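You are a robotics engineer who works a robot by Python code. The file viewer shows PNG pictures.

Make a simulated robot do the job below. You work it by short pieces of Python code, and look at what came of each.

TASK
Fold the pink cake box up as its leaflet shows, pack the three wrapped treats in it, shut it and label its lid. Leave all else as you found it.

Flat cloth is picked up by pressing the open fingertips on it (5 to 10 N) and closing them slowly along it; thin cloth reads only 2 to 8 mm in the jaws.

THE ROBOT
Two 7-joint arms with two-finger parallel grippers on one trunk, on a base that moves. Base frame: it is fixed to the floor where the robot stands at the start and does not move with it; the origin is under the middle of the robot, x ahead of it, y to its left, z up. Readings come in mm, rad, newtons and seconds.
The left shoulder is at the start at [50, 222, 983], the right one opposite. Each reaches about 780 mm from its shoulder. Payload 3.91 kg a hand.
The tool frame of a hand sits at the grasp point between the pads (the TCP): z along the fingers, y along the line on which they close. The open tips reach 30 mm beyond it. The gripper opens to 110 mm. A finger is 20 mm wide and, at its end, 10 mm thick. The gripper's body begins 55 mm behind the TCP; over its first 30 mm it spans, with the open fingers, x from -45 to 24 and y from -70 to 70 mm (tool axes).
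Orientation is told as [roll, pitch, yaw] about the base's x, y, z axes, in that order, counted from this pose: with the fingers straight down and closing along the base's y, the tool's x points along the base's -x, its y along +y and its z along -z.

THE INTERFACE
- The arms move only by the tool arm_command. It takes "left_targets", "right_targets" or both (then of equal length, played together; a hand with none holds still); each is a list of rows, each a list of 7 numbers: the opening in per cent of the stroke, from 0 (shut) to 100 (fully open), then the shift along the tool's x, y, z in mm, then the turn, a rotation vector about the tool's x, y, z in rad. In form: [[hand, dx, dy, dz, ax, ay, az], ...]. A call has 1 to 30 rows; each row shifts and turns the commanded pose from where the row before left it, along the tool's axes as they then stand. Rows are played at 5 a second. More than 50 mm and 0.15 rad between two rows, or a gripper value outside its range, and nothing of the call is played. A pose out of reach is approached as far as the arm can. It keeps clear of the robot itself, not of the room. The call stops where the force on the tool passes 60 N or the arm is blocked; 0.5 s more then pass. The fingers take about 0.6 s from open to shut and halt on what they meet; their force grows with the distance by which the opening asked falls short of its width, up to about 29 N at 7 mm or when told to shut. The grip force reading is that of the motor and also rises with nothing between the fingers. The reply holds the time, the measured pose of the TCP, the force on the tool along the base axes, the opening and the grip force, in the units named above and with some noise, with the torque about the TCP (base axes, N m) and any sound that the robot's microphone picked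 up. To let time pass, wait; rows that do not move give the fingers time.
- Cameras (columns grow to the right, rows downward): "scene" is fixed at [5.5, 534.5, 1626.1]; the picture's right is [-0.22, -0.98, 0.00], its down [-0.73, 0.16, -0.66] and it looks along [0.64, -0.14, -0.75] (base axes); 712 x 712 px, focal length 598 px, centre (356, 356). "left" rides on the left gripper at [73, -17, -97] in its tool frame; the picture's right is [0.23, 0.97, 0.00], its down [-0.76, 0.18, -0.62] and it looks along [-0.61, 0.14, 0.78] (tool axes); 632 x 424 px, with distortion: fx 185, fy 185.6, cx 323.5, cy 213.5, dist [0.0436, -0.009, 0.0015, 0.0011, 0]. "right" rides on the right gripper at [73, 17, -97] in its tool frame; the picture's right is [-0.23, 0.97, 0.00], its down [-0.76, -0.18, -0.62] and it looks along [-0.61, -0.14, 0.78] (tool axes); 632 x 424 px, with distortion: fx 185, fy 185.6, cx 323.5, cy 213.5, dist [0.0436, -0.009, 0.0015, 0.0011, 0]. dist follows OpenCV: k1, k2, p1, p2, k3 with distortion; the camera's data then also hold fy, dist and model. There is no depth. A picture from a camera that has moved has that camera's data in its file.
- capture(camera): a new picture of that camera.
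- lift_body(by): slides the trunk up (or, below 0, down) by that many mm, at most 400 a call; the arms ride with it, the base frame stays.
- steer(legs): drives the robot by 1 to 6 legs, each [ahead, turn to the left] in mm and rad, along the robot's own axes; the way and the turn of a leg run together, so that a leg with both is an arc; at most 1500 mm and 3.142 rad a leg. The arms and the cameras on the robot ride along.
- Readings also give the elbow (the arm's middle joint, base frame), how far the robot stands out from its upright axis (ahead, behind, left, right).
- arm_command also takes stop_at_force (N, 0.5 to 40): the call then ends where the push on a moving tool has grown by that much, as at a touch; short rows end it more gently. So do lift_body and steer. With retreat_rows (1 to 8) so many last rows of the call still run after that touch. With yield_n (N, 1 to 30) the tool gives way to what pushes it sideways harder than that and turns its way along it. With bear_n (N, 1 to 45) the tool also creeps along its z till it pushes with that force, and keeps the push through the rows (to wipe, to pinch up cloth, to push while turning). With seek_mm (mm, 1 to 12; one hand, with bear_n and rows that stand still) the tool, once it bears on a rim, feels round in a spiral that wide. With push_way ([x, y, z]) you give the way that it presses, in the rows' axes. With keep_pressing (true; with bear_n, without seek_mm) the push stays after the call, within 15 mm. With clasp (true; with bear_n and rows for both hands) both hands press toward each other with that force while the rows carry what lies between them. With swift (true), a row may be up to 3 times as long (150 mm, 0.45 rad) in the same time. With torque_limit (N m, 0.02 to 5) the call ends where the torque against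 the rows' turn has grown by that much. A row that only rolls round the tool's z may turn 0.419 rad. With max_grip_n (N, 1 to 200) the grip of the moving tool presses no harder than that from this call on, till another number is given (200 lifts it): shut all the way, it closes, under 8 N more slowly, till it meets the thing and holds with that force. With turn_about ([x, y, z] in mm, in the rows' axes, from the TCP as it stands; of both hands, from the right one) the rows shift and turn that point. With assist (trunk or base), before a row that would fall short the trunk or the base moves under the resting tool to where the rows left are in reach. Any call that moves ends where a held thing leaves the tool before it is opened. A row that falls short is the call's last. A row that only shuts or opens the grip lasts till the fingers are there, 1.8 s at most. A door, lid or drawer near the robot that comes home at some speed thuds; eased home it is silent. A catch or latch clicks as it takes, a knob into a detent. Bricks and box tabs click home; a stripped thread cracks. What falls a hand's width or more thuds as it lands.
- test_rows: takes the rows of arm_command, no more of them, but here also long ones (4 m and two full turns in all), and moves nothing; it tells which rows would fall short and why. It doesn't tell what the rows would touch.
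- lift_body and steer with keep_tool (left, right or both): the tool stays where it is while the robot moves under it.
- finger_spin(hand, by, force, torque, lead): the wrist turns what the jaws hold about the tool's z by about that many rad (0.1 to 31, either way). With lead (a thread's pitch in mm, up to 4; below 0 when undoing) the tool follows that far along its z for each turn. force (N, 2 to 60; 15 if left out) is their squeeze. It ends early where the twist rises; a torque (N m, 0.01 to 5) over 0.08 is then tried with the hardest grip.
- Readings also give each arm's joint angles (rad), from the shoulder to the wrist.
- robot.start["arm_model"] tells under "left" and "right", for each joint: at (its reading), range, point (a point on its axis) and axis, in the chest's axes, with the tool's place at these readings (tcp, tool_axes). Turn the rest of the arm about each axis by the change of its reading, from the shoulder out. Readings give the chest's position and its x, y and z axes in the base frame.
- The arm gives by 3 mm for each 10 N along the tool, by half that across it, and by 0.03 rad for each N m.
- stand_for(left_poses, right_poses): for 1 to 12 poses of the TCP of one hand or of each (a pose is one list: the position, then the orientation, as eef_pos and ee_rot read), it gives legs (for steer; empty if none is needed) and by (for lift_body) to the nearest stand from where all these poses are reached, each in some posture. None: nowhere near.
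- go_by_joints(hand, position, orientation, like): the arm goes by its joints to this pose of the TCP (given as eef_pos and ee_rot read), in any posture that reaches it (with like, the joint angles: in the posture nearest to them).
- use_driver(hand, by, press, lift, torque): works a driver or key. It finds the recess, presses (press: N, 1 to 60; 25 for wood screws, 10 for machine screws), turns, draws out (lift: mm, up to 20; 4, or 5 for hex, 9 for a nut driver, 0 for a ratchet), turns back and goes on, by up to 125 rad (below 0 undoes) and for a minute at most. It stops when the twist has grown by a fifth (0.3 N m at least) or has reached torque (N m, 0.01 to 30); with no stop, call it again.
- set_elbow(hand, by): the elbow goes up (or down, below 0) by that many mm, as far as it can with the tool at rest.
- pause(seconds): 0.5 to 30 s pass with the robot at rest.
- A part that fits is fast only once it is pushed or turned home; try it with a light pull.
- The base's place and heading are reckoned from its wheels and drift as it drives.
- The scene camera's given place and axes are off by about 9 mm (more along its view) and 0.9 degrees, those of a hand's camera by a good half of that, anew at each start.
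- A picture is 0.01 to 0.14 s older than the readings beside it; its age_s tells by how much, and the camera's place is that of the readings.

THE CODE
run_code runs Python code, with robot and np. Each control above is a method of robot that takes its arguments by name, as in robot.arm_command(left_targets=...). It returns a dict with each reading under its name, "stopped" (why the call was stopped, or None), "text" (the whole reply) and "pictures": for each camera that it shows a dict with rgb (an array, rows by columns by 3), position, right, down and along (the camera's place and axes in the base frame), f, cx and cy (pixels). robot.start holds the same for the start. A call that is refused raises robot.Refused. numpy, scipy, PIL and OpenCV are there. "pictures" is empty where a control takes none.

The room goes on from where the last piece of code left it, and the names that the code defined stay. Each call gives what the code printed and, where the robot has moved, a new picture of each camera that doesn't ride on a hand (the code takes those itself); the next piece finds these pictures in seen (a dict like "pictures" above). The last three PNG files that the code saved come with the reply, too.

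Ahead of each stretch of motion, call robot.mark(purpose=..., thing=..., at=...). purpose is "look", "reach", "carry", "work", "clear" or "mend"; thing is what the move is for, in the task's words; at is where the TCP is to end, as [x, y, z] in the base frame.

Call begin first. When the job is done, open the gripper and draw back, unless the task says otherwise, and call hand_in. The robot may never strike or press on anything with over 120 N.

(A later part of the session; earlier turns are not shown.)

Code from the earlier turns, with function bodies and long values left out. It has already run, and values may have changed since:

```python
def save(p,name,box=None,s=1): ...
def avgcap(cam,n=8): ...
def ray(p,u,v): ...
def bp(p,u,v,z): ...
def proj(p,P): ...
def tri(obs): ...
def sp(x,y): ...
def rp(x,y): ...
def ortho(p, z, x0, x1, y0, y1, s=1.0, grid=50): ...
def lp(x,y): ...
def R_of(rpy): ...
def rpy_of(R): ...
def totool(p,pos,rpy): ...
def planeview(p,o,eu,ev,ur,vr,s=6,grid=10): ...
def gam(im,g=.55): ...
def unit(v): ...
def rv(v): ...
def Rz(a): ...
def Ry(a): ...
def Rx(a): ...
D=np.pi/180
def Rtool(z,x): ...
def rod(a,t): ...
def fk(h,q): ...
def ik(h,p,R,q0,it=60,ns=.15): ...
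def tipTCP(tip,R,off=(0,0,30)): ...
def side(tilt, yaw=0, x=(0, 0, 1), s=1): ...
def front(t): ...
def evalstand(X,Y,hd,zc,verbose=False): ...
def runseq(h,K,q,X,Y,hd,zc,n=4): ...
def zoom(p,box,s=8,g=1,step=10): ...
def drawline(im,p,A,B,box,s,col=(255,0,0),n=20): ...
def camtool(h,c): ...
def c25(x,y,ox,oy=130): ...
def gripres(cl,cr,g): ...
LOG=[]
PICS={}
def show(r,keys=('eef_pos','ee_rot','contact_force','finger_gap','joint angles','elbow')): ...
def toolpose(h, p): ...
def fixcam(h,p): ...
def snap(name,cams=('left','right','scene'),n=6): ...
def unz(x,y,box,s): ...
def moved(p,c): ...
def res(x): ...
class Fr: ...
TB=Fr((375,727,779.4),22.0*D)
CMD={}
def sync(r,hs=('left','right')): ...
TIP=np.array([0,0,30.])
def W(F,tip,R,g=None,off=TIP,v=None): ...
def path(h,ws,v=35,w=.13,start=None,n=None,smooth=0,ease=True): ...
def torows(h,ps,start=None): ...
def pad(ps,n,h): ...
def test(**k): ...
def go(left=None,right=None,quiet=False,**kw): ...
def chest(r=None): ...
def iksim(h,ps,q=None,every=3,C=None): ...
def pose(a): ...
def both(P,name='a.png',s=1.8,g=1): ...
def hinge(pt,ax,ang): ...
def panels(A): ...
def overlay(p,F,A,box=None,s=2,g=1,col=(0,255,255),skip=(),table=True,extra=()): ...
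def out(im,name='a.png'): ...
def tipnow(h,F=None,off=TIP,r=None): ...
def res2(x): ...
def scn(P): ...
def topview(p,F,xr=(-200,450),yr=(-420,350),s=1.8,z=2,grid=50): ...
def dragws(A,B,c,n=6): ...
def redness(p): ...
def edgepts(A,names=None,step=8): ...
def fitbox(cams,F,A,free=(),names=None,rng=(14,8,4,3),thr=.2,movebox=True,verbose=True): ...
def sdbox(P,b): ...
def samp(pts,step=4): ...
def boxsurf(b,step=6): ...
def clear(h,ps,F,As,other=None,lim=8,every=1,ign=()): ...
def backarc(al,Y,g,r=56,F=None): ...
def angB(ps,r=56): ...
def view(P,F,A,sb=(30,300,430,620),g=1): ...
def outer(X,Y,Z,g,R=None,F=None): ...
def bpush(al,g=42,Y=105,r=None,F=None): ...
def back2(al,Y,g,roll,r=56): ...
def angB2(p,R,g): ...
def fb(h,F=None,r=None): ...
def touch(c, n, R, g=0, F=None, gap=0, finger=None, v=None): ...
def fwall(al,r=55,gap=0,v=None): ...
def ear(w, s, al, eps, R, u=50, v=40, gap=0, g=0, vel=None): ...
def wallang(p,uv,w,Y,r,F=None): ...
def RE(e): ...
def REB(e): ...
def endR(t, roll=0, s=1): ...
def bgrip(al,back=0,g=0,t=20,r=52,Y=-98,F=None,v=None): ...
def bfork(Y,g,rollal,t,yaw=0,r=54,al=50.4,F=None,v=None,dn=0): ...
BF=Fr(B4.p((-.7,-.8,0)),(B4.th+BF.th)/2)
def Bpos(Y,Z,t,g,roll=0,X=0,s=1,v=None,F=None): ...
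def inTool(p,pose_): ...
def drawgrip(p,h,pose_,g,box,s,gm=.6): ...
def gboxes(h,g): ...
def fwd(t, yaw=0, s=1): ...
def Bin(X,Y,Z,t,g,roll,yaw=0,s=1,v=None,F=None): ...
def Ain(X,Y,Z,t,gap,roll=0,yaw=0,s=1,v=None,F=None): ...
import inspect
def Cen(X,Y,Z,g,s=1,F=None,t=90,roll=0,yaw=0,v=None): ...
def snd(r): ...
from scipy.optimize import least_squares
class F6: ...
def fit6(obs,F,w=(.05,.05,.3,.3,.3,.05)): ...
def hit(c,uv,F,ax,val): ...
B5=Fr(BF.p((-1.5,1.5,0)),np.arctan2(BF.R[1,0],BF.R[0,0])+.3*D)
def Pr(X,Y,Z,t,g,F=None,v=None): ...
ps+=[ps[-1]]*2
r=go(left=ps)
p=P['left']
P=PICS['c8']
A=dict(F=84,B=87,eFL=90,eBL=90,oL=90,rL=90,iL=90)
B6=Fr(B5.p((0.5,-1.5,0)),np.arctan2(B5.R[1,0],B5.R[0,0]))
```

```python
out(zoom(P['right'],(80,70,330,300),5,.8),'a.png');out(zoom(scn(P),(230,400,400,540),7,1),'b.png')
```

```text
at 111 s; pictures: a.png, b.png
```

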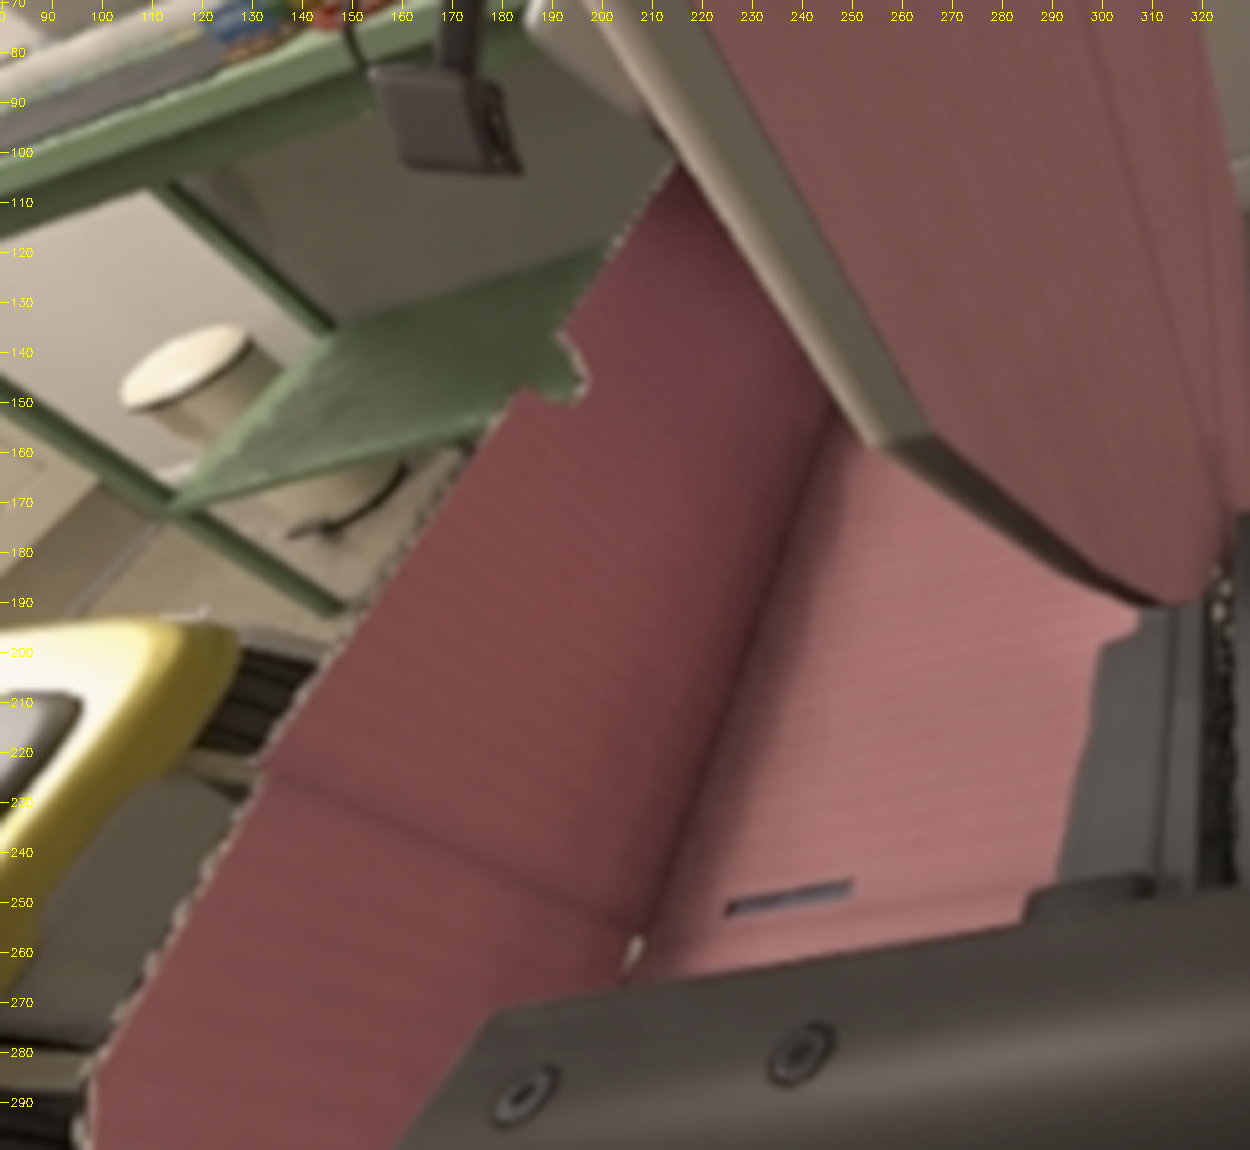

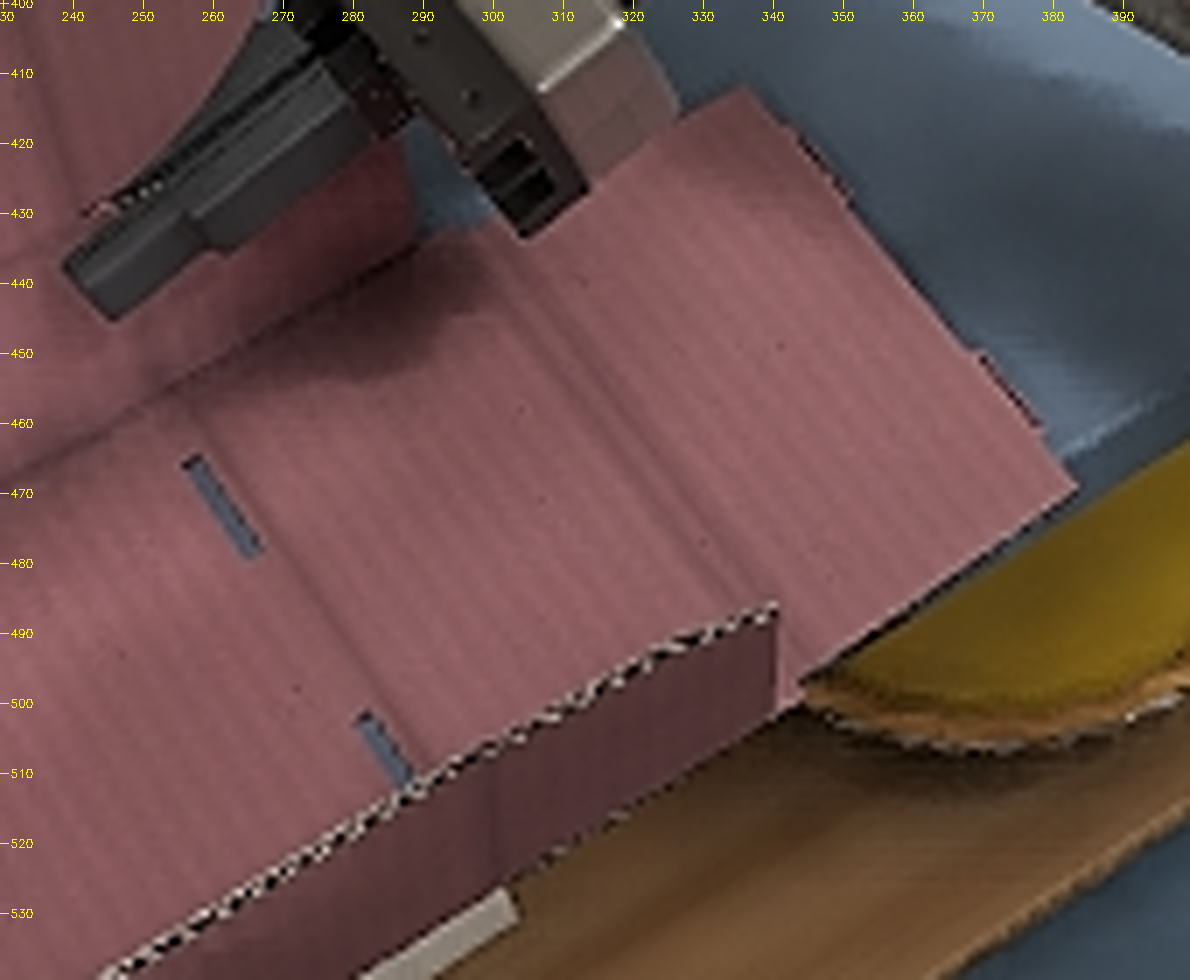

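```python
def fit3(obs,F,w=(.02,.02,.05),verbose=True):
    th=np.arctan2(F.R[1,0],F.R[0,0])
    mk=lambda x:Fr(F.p((x[0],x[1],0)),th+x[2]*D)
    def res(x):
        G=mk(x);return np.concatenate([np.ravel(proj(o[0],G.p(np.array([o[1]])))[0]-np.array(o[2]))*(o[3] if len(o)>3 else 1) for o in obs]+[x*np.array(w)])
    s=least_squares(res,np.zeros(3))
    if verbose: print(np.round(s.x,2),np.round(s.fun[:-3],1))
    return mk(s.x)
pr=P['right'];pl=P['left'];psn=scn(P)
obs=[(pr,(-55.5,-111.4,2.3),(225,251.5)),(pr,(-25,-111.4,2.3),(250,247)),(pr,(-75,-116,2),(207,259)),
     (psn,(55.5,-111.4,2.3),(256.7,465),.6),(psn,(25,-111.4,2.3),(266,479),.6),(psn,(-25,-111.4,2.3),(281.5,501.7),.6),(psn,(70,-275.8,2.3),(336,412),.6),(psn,(-70,-275.8,2.3),(383.5,469),.6),
     (pl,(-77,116.7,1),(393,47),.5)]
B6=fit3(obs,B5)
print(tipnow('right',B6),tipnow('left',B6),TB.inv(B6.p((0,0,0))),np.degrees(np.arctan2(B6.R[1,0],B6.R[0,0])))
print('front wall top',hit(pr,(132,223),B6,1,-114.3),hit(psn,(301,506),B6,1,-114.3), 'ear tip',hit(psn,(340.5,486),B6,2,60.7))
def ear2(w,s,al,eps,R,u=50,v=42,gap=0,g=0,finger=None,vel=None,F=None):
    a=al*D;e=eps*D;vh=np.array([w*np.cos(a),0,np.sin(a)]);n=np.array([-w*np.sin(a),0,np.cos(a)]);Y=np.array([0,s,0.])
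    c=np.array([w*76,s*114.3,1])+u*(np.cos(e)*Y+np.sin(e)*n)+v*vh
    return touch(c,np.sin(e)*Y-np.cos(e)*n,R,g,F=F or B6,gap=gap,finger=finger,v=vel)
RS=side(15,0,(0,0,1),-1)
```

```text
[ 9.9  -0.53 -2.02] [-0.8 -0.8 -1.  -0.6  0.7 -1.7  0.6 -0.8  0.5 -1.2  0.7 -0.9  0.  -0.8  0.3 -0.8 -0.6 -0.4]
[  74.96333212 -102.84521385   61.9580209 ] [  6.70066511 113.27351319  16.00390854] [  63.08835761 -102.52629462    0.        ] 21.704066681203315
front wall top [ -83.02280128 -114.3          74.97226018] [ -85.22277092 -114.3          76.05828553] ear tip [ -84.12215315 -182.41768574   60.7       ]
at 111 s; pictures: none, as the robot has not moved
```

```python
A=dict(F=84,B=89,eFL=90,eBL=90,oL=90,rL=90,iL=90)
view(P,B6,A,sb=(10,320,410,600))
```

```text
at 111 s; pictures: a.png, b.png
```

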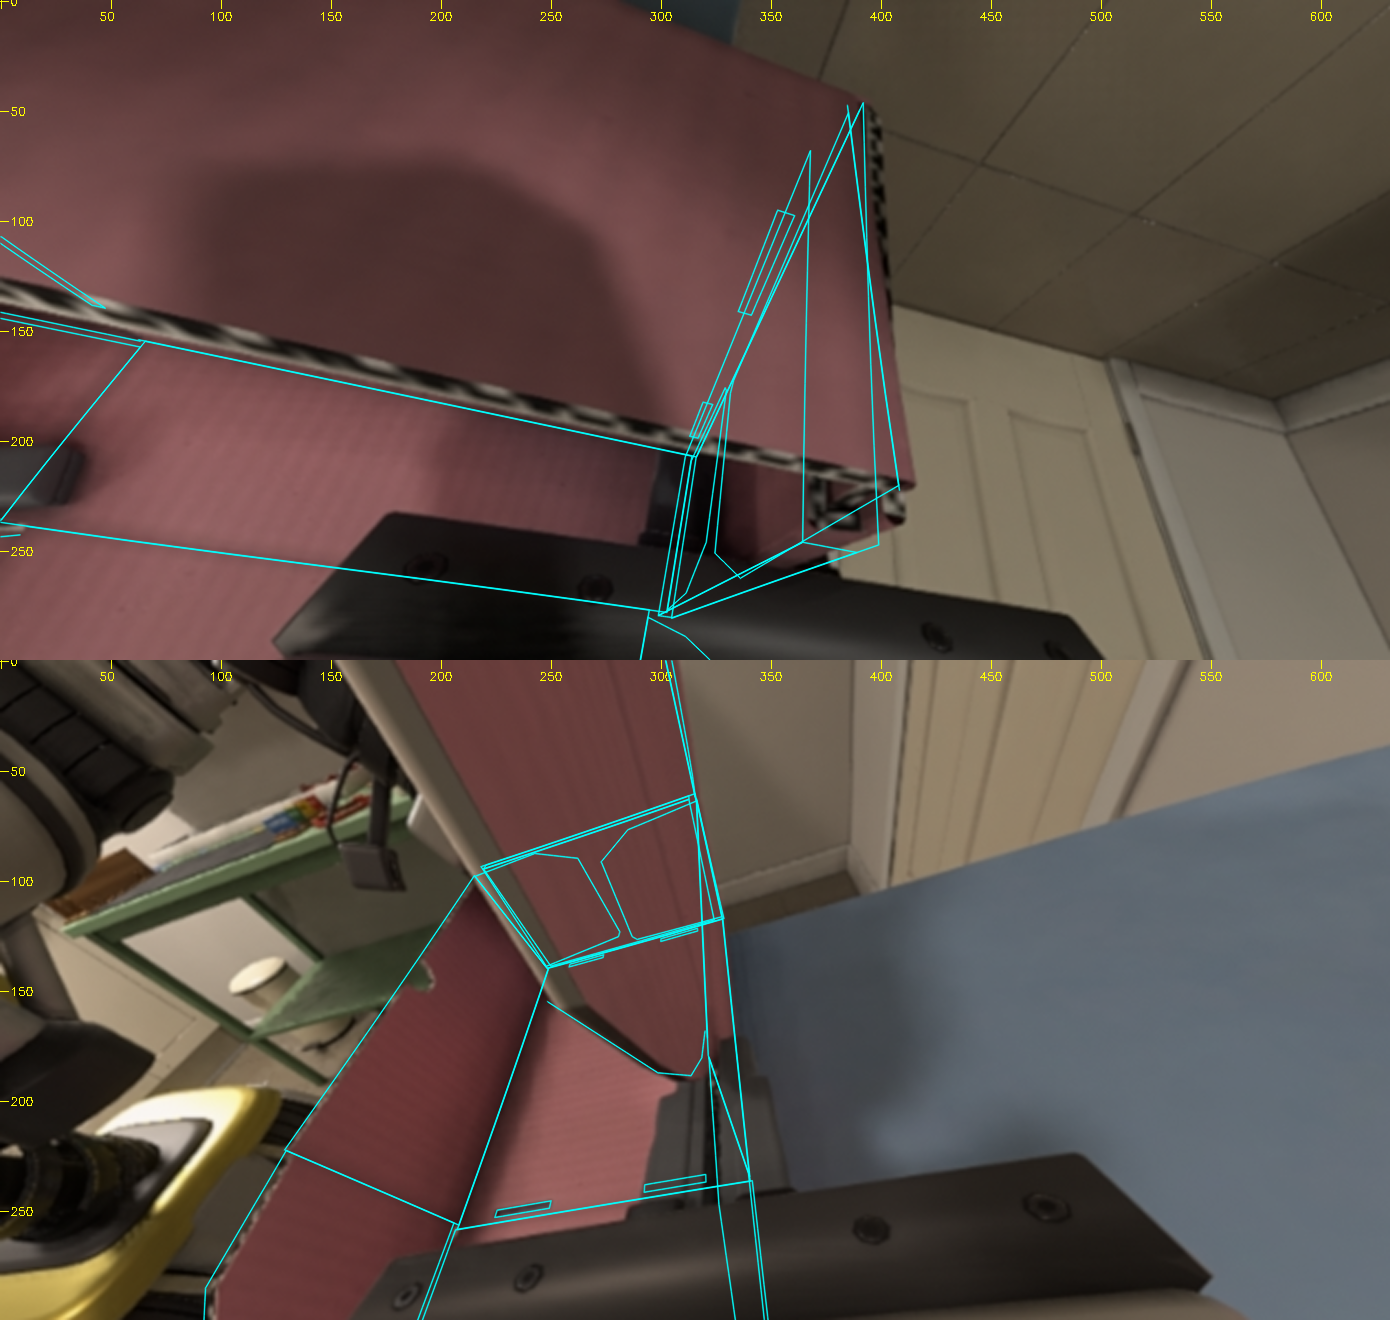

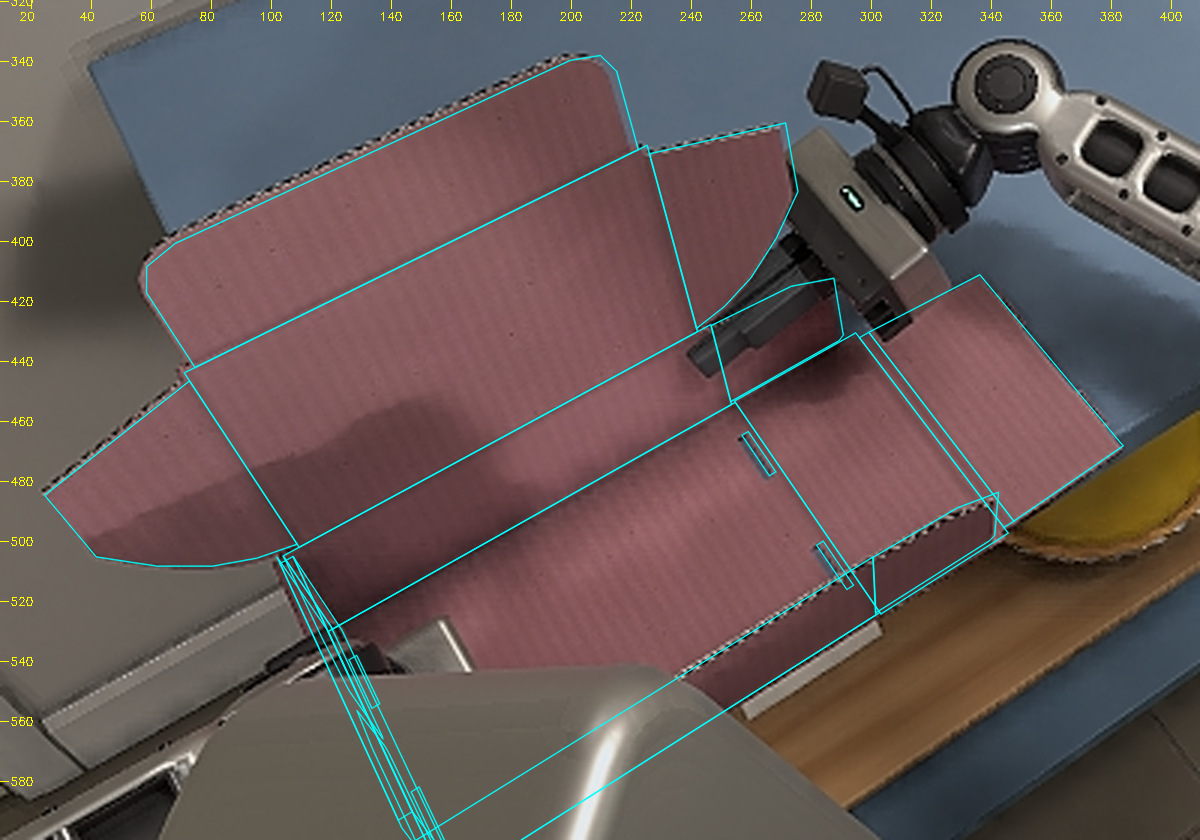

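```python
RS=side(15,0,(0,0,1),-1)
t0=tipnow('right',B6)
ws=[W(B6,t0+[0,-6,0],RS,13,v=10),W(B6,(75,-135,52),RS,20),ear2(1,-1,86,0,RS,u=52,gap=4,g=38,finger=1)]
es=[20,45,70,90,110,125,137]
ws+=[ear2(1,-1,86,e,RS,u=50,g=38,finger=1,vel=22 if e<111 else 12) for e in es]
psA=path('right',ws,v=25,smooth=.4)
wsb=[ear2(1,-1,85,100,RS,u=50,g=38,finger=1,vel=22),W(B6,(12,-165,45),RS,25),W(B6,(-25,-197,45),RS,0),W(B6,(-75,-200,45),RS,0)]
psB=path('right',wsb,v=35,start=psA[-1],smooth=.6)
print(len(psA),len(psB));test(right=psA+psB)
A=dict(F=84,B=86,eFL=90,eBL=90,oL=90,rL=90,iL=90)
clear('right',psA,B6,A,lim=7,ign=('eBR',))
print('--');A2=dict(A,eBR=67);clear('right',psB,B6,A2,lim=7)
for q in psA+psB: print(np.round(B6.inv(q[0]+q[1]@TIP)),round(q[2]))
```

```text
11 7
test: every row is in reach
0 [  75. -108.   61.] {'f+:B': -1.2, 'f+:lid': 4.9}
--
0 [ 11. -92.  46.] {'f+:eBR': -7.7}
1 [   6. -115.   47.] {'f+:eBR': -5.8}
2 [   9. -146.   46.] {'f+:eBR': 4.6}
[  75. -108.   61.] 10
[  75. -128.   55.] 18
[  69. -150.   47.] 29
[  58. -165.   43.] 38
[  38. -161.   44.] 38
[  20. -151.   45.] 38
[   8. -134.   46.] 38
[   4. -113.   46.] 38
[  6. -97.  46.] 38
[ 11. -87.  46.] 38
[ 15. -82.  46.] 38
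[ 11. -92.  46.] 38
[   6. -115.   47.] 37
[   9. -146.   46.] 29
[   0. -174.   45.] 18
[ -26. -193.   45.] 0
[ -58. -199.   45.] 0
[ -75. -200.   45.] 0
at 111 s; pictures: scene
```

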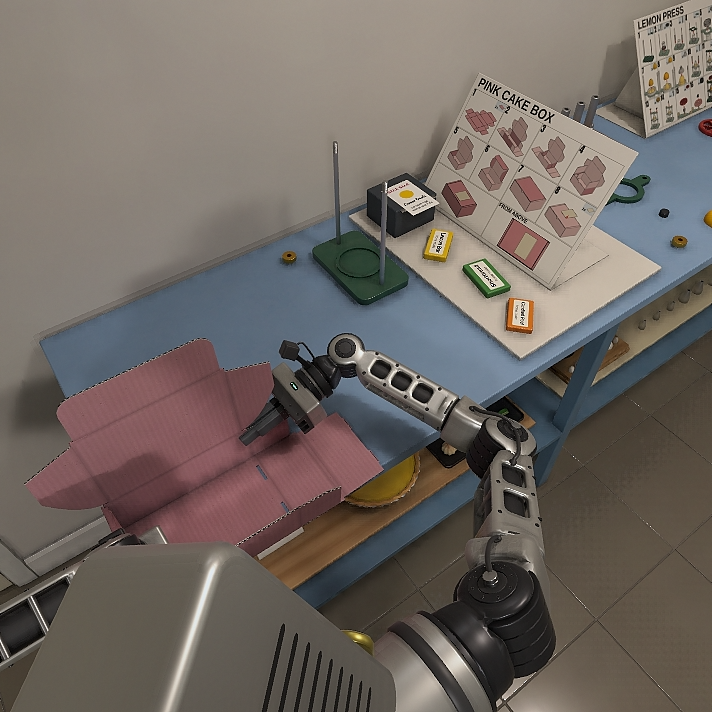

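```python
p0,R0,_=CMD['right']
first=[(p0,R0,11.)]
ws=[W(B6,(76,-135,53),RS,20),ear2(1,-1,86,0,RS,u=52,gap=4,g=38,finger=1)]
ws+=[ear2(1,-1,86,e,RS,u=50,g=38,finger=1,vel=18 if e<111 else 11) for e in [20,45,70,90,110,125,138]]
psA=first+path('right',ws,v=25,smooth=.4,start=first[0])
pl0,Rl0,_=CMD['left'];Rl=Rz(-.8*D)@Rl0
robot.mark(purpose='work',thing='back right ear of the cake box',at=list(map(float,psA[-1][0])))
r=go(right=psA,left=[(pl0,Rl,4.)]);print(snd(r),r['left_grasp_force'])
P=snap('earBR');print(fb('left'),fb('right'),tipnow('right',B6))
view(P,B6,dict(F=84,B=85,eFL=90,eBL=90,oL=90,rL=90,iL=90,eBR=137),sb=(10,320,410,600))
```

```text
t 114.7 stopped: None
  left eef_pos=[423.1, 759.2, 822.6] ee_rot=[-0.016, -0.499, 0.403] contact_force=[-0.7, 1.4, 10.8] finger_gap=9.3 joint angles=[1.805, 0.574, -1.805, 2.108, -1.962, 1.351, -1.55] elbow=[190.5, 966.7, 1041.9]
  right eef_pos=[526.8, 559.3, 832.3] ee_rot=[-0.006, 1.305, -1.194] contact_force=[0.8, -1.1, 0.0] finger_gap=41.6 joint angles=[0.81, 0.976, -0.876, 1.679, 2.4, -1.04, 1.813] elbow=[415.1, 165.4, 871.1]
   left joints allow a turn about the tool's z of [1.571, -5.061]
   right joints allow a turn about the tool's z of [1.396, -5.061]
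   robot x, y, heading [55.6, 509.6, 0.412]
   stands out [504.0, 293.0, 430.0, 532.0]
   chest position [58.0, 509.6, 986.0]
   stops so far 1, the hardest at 62 N
   left measured-commanded [ 0.1  1.2 -1.2] 0.006
   right measured-commanded [ 0.1  0.5 -2.4] 0.006
[] 17.4
(array([-0.1,  1.6, 10.8]), array([ 0.08,  0.44, -0.04])) (array([ 0.3, -1.3,  0. ]), array([-0.02,  0.01, -0.03])) [ 15.28190135 -80.80333142  43.01981042]
at 115 s; pictures: scene, a.png, b.png
```

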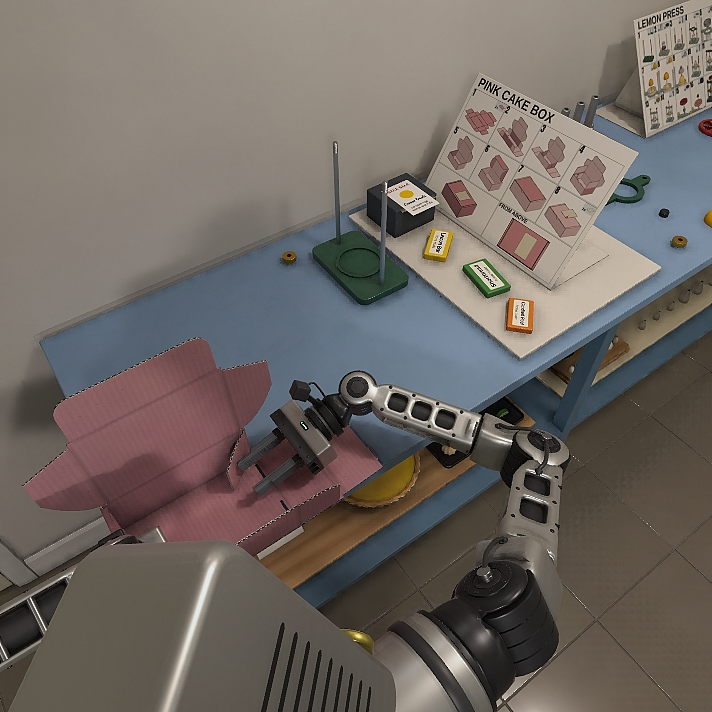

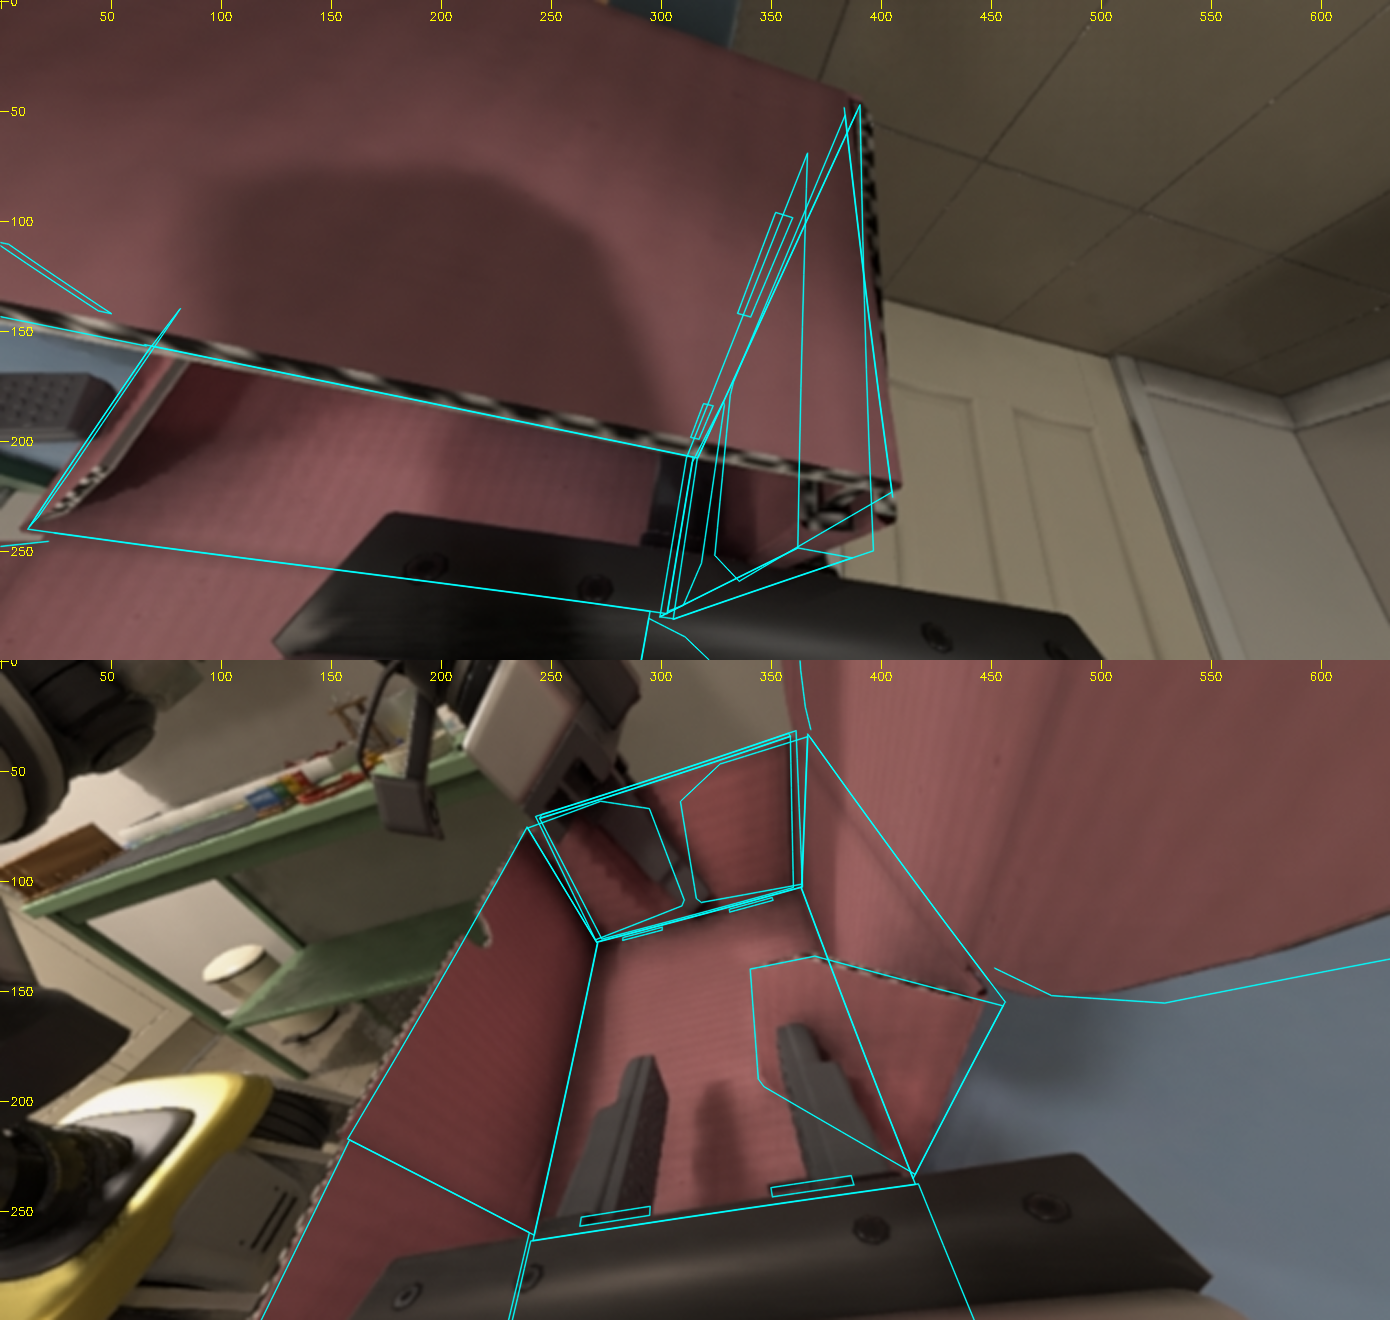

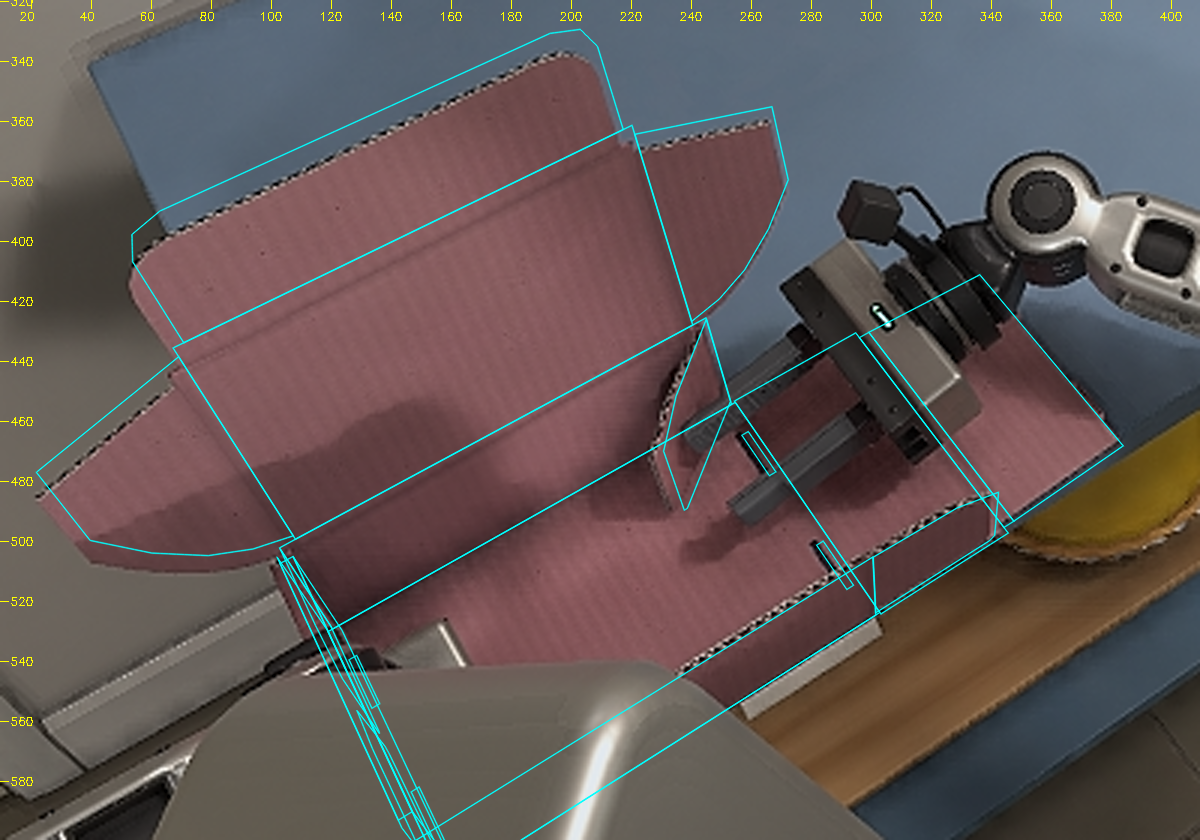

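```python
ws=[ear2(1,-1,88,e,RS,u=50,g=38,finger=1) for e in [148,158,167]]
ps=path('right',ws,v=6,ease=False)
clear('right',ps,B6,dict(F=84,B=88,eFL=90,eBL=90,oL=90,rL=90,iL=90),lim=7,ign=('eBR',))
robot.mark(purpose='work',thing='back right ear of the cake box',at=list(map(float,ps[-1][0])))
r=go(right=ps,stop_at_force=5);print(snd(r))
if r['stopped']: sync(r)
P=snap('earBR2');print(fb('left'),fb('right'),tipnow('right',B6))
view(P,B6,dict(F=84,B=88,eFL=90,eBL=90,oL=90,rL=90,iL=90,eBR=160),sb=(10,320,410,600))
```

```text
4 [ 34. -67.  44.] {'f+:B': 6.8, 'rail:dR': 7.0}
t 116.2 stopped: None
  left eef_pos=[423.1, 759.2, 822.7] ee_rot=[-0.016, -0.499, 0.405] contact_force=[-0.5, 1.9, 9.2] finger_gap=9.5 joint angles=[1.805, 0.572, -1.805, 2.108, -1.962, 1.351, -1.548] elbow=[190.5, 966.7, 1041.9]
  right eef_pos=[538.6, 578.5, 830.4] ee_rot=[-0.005, 1.306, -1.193] contact_force=[0.3, -1.4, 0.1] finger_gap=41.5 joint angles=[0.853, 0.895, -0.899, 1.6, 2.363, -1.052, 1.827] elbow=[429.1, 185.5, 864.5]
   right joints allow a turn about the tool's z of [1.396, -5.061]
   robot x, y, heading [55.6, 509.6, 0.412]
   stands out [523.0, 293.0, 430.0, 517.0]
   chest position [58.0, 509.6, 986.0]
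   stops so far 1, the hardest at 62 N
   right measured-commanded [-0.6 -0.6 -2.3] 0.005
[]
(array([0.3, 1.9, 9.2]), array([ 0.08,  0.46, -0.03])) (array([-0.3, -1.4,  0.1]), array([-0.03, -0.03, -0.02])) [ 33.34682131 -67.32042149  41.14871716]
at 116 s; pictures: scene, a.png, b.png
```

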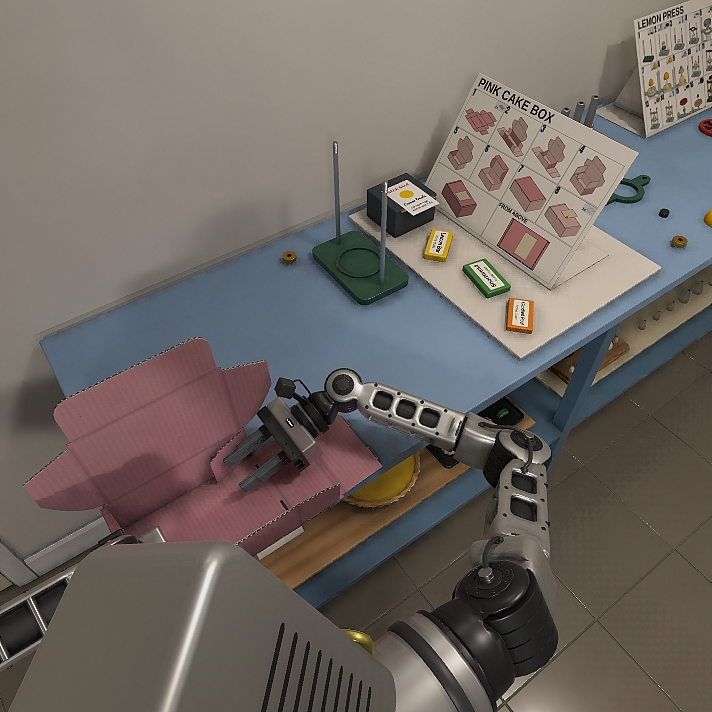

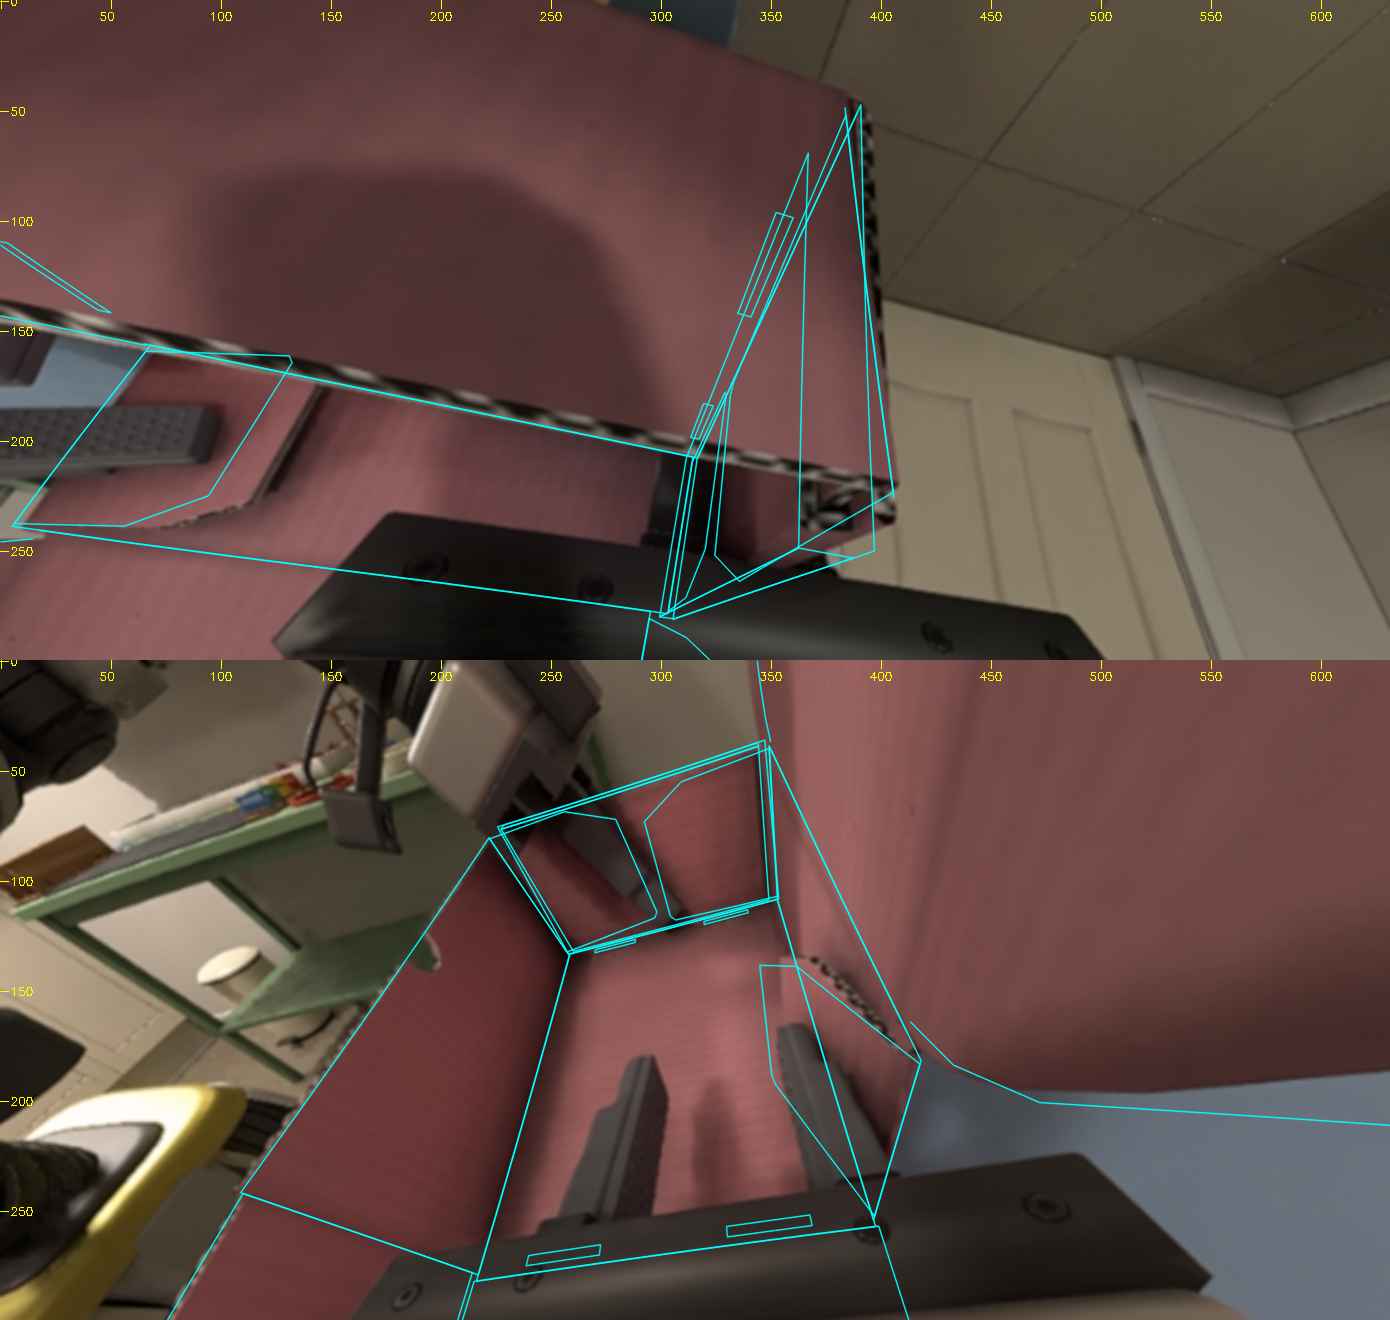

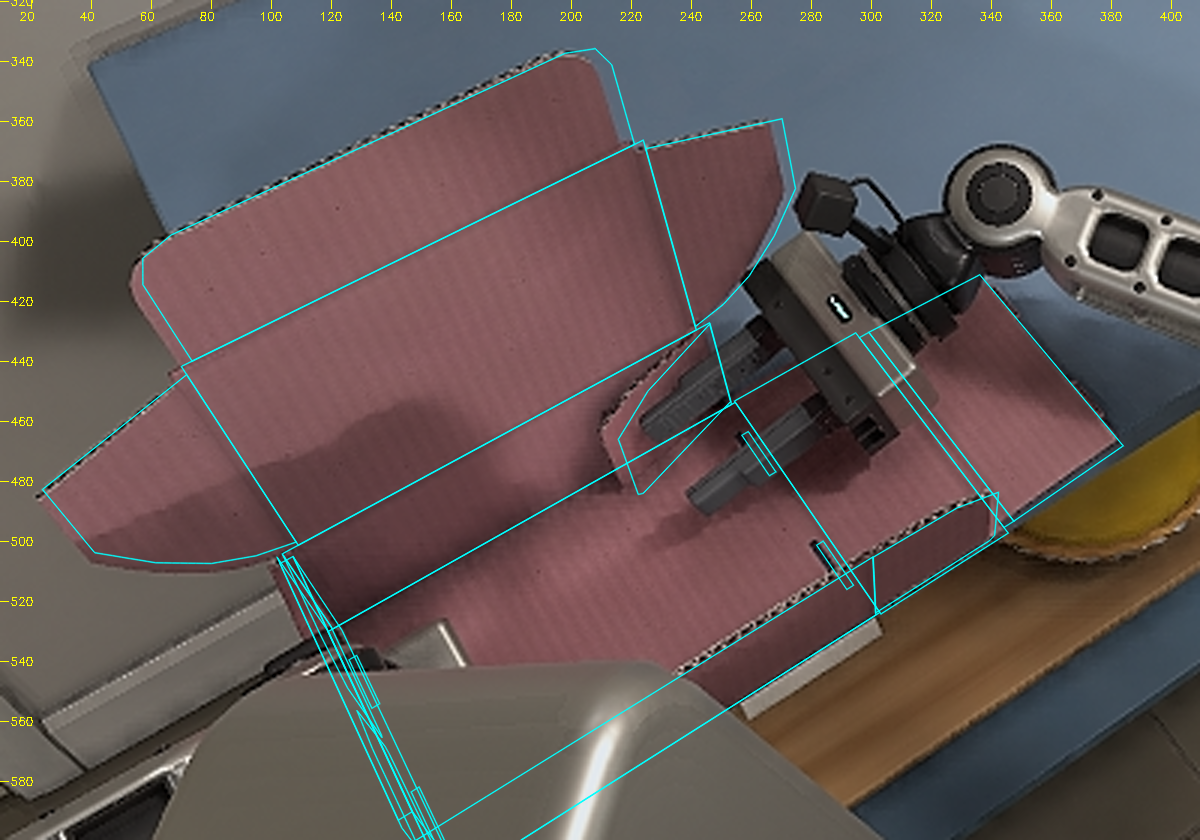

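```python
wsb=[ear2(1,-1,88,130,RS,u=50,g=38,finger=1,vel=22),ear2(1,-1,88,95,RS,u=50,g=38,finger=1,vel=25),W(B6,(3,-160,45),RS,28),W(B6,(-30,-196,45),RS,0),W(B6,(-70,-203,45),RS,0),W(B6,(-103,-198,45),RS,0),ear2(-1,-1,84,0,RS,u=54,gap=9,vel=22)]
psB=path('right',wsb,v=35,smooth=.4)
test(right=psB)
clear('right',psB,B6,dict(F=84,B=88,eFL=90,eBL=90,oL=90,rL=90,iL=90),lim=8,ign=('eBR',))
for q in psB: print(np.round(B6.inv(q[0]+q[1]@TIP)),round(q[2]))
```

```text
test: every row is in reach
9 [-101. -168.   41.] {'f+:eFR': 6.8}
[ 26. -74.  44.] 38
[ 10. -88.  44.] 38
[   3. -111.   45.] 38
[   2. -143.   45.] 32
[  -9. -173.   45.] 18
[ -33. -195.   45.] 0
[ -66. -202.   45.] 0
[ -97. -197.   45.] 0
[-102. -179.   42.] 0
[-101. -168.   41.] 0
at 116 s; pictures: scene
```

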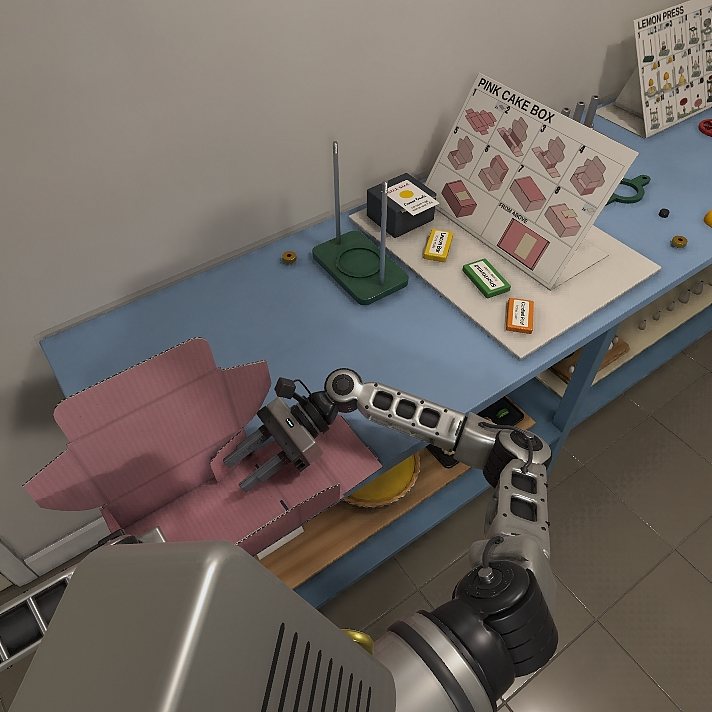

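```python
wsb[3:]=[W(B6,(-30,-198,45),RS,0),W(B6,(-70,-207,45),RS,0),W(B6,(-108,-203,45),RS,0),ear2(-1,-1,84,0,RS,u=54,gap=11,vel=22)]
psB=path('right',wsb,v=35,smooth=.3)
robot.mark(purpose='reach',thing='front right ear of the cake box',at=list(map(float,psB[-1][0])))
r=go(right=psB);print(snd(r))
P=snap('earFR0');print(fb('left'),fb('right'),tipnow('right',B6))
view(P,B6,dict(F=84,B=88,eFL=90,eBL=90,oL=90,rL=90,iL=90,eBR=90),sb=(10,320,410,600))
```

```text
t 120.0 stopped: None
  left eef_pos=[423.2, 758.9, 822.7] ee_rot=[-0.017, -0.499, 0.403] contact_force=[-1.1, 0.8, 9.7] finger_gap=9.5 joint angles=[1.805, 0.572, -1.805, 2.108, -1.962, 1.349, -1.55] elbow=[190.5, 966.7, 1041.9]
  right eef_pos=[448.8, 433.0, 828.7] ee_rot=[-0.004, 1.308, -1.193] contact_force=[0.9, 0.0, -0.4] finger_gap=0.2 joint angles=[-0.134, 0.951, 0.182, 2.007, 2.244, -1.368, 1.904] elbow=[286.2, 102.0, 812.2]
   right joints allow a turn about the tool's z of [1.571, -5.236]
   robot x, y, heading [55.6, 509.6, 0.412]
   stands out [458.0, 293.0, 430.0, 536.0]
   chest position [58.1, 509.6, 985.9]
   stops so far 1, the hardest at 62 N
   right measured-commanded [-0.  -1.1 -0.8] 0.003
[]
(array([-0.7,  1.2,  9.7]), array([ 0.03,  0.42, -0.04])) (array([ 0.8, -0.4, -0.4]), array([0.03, 0.03, 0.02])) [-103.86465944 -169.28046645   39.50660578]
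at 120 s; pictures: scene, a.png, b.png
```

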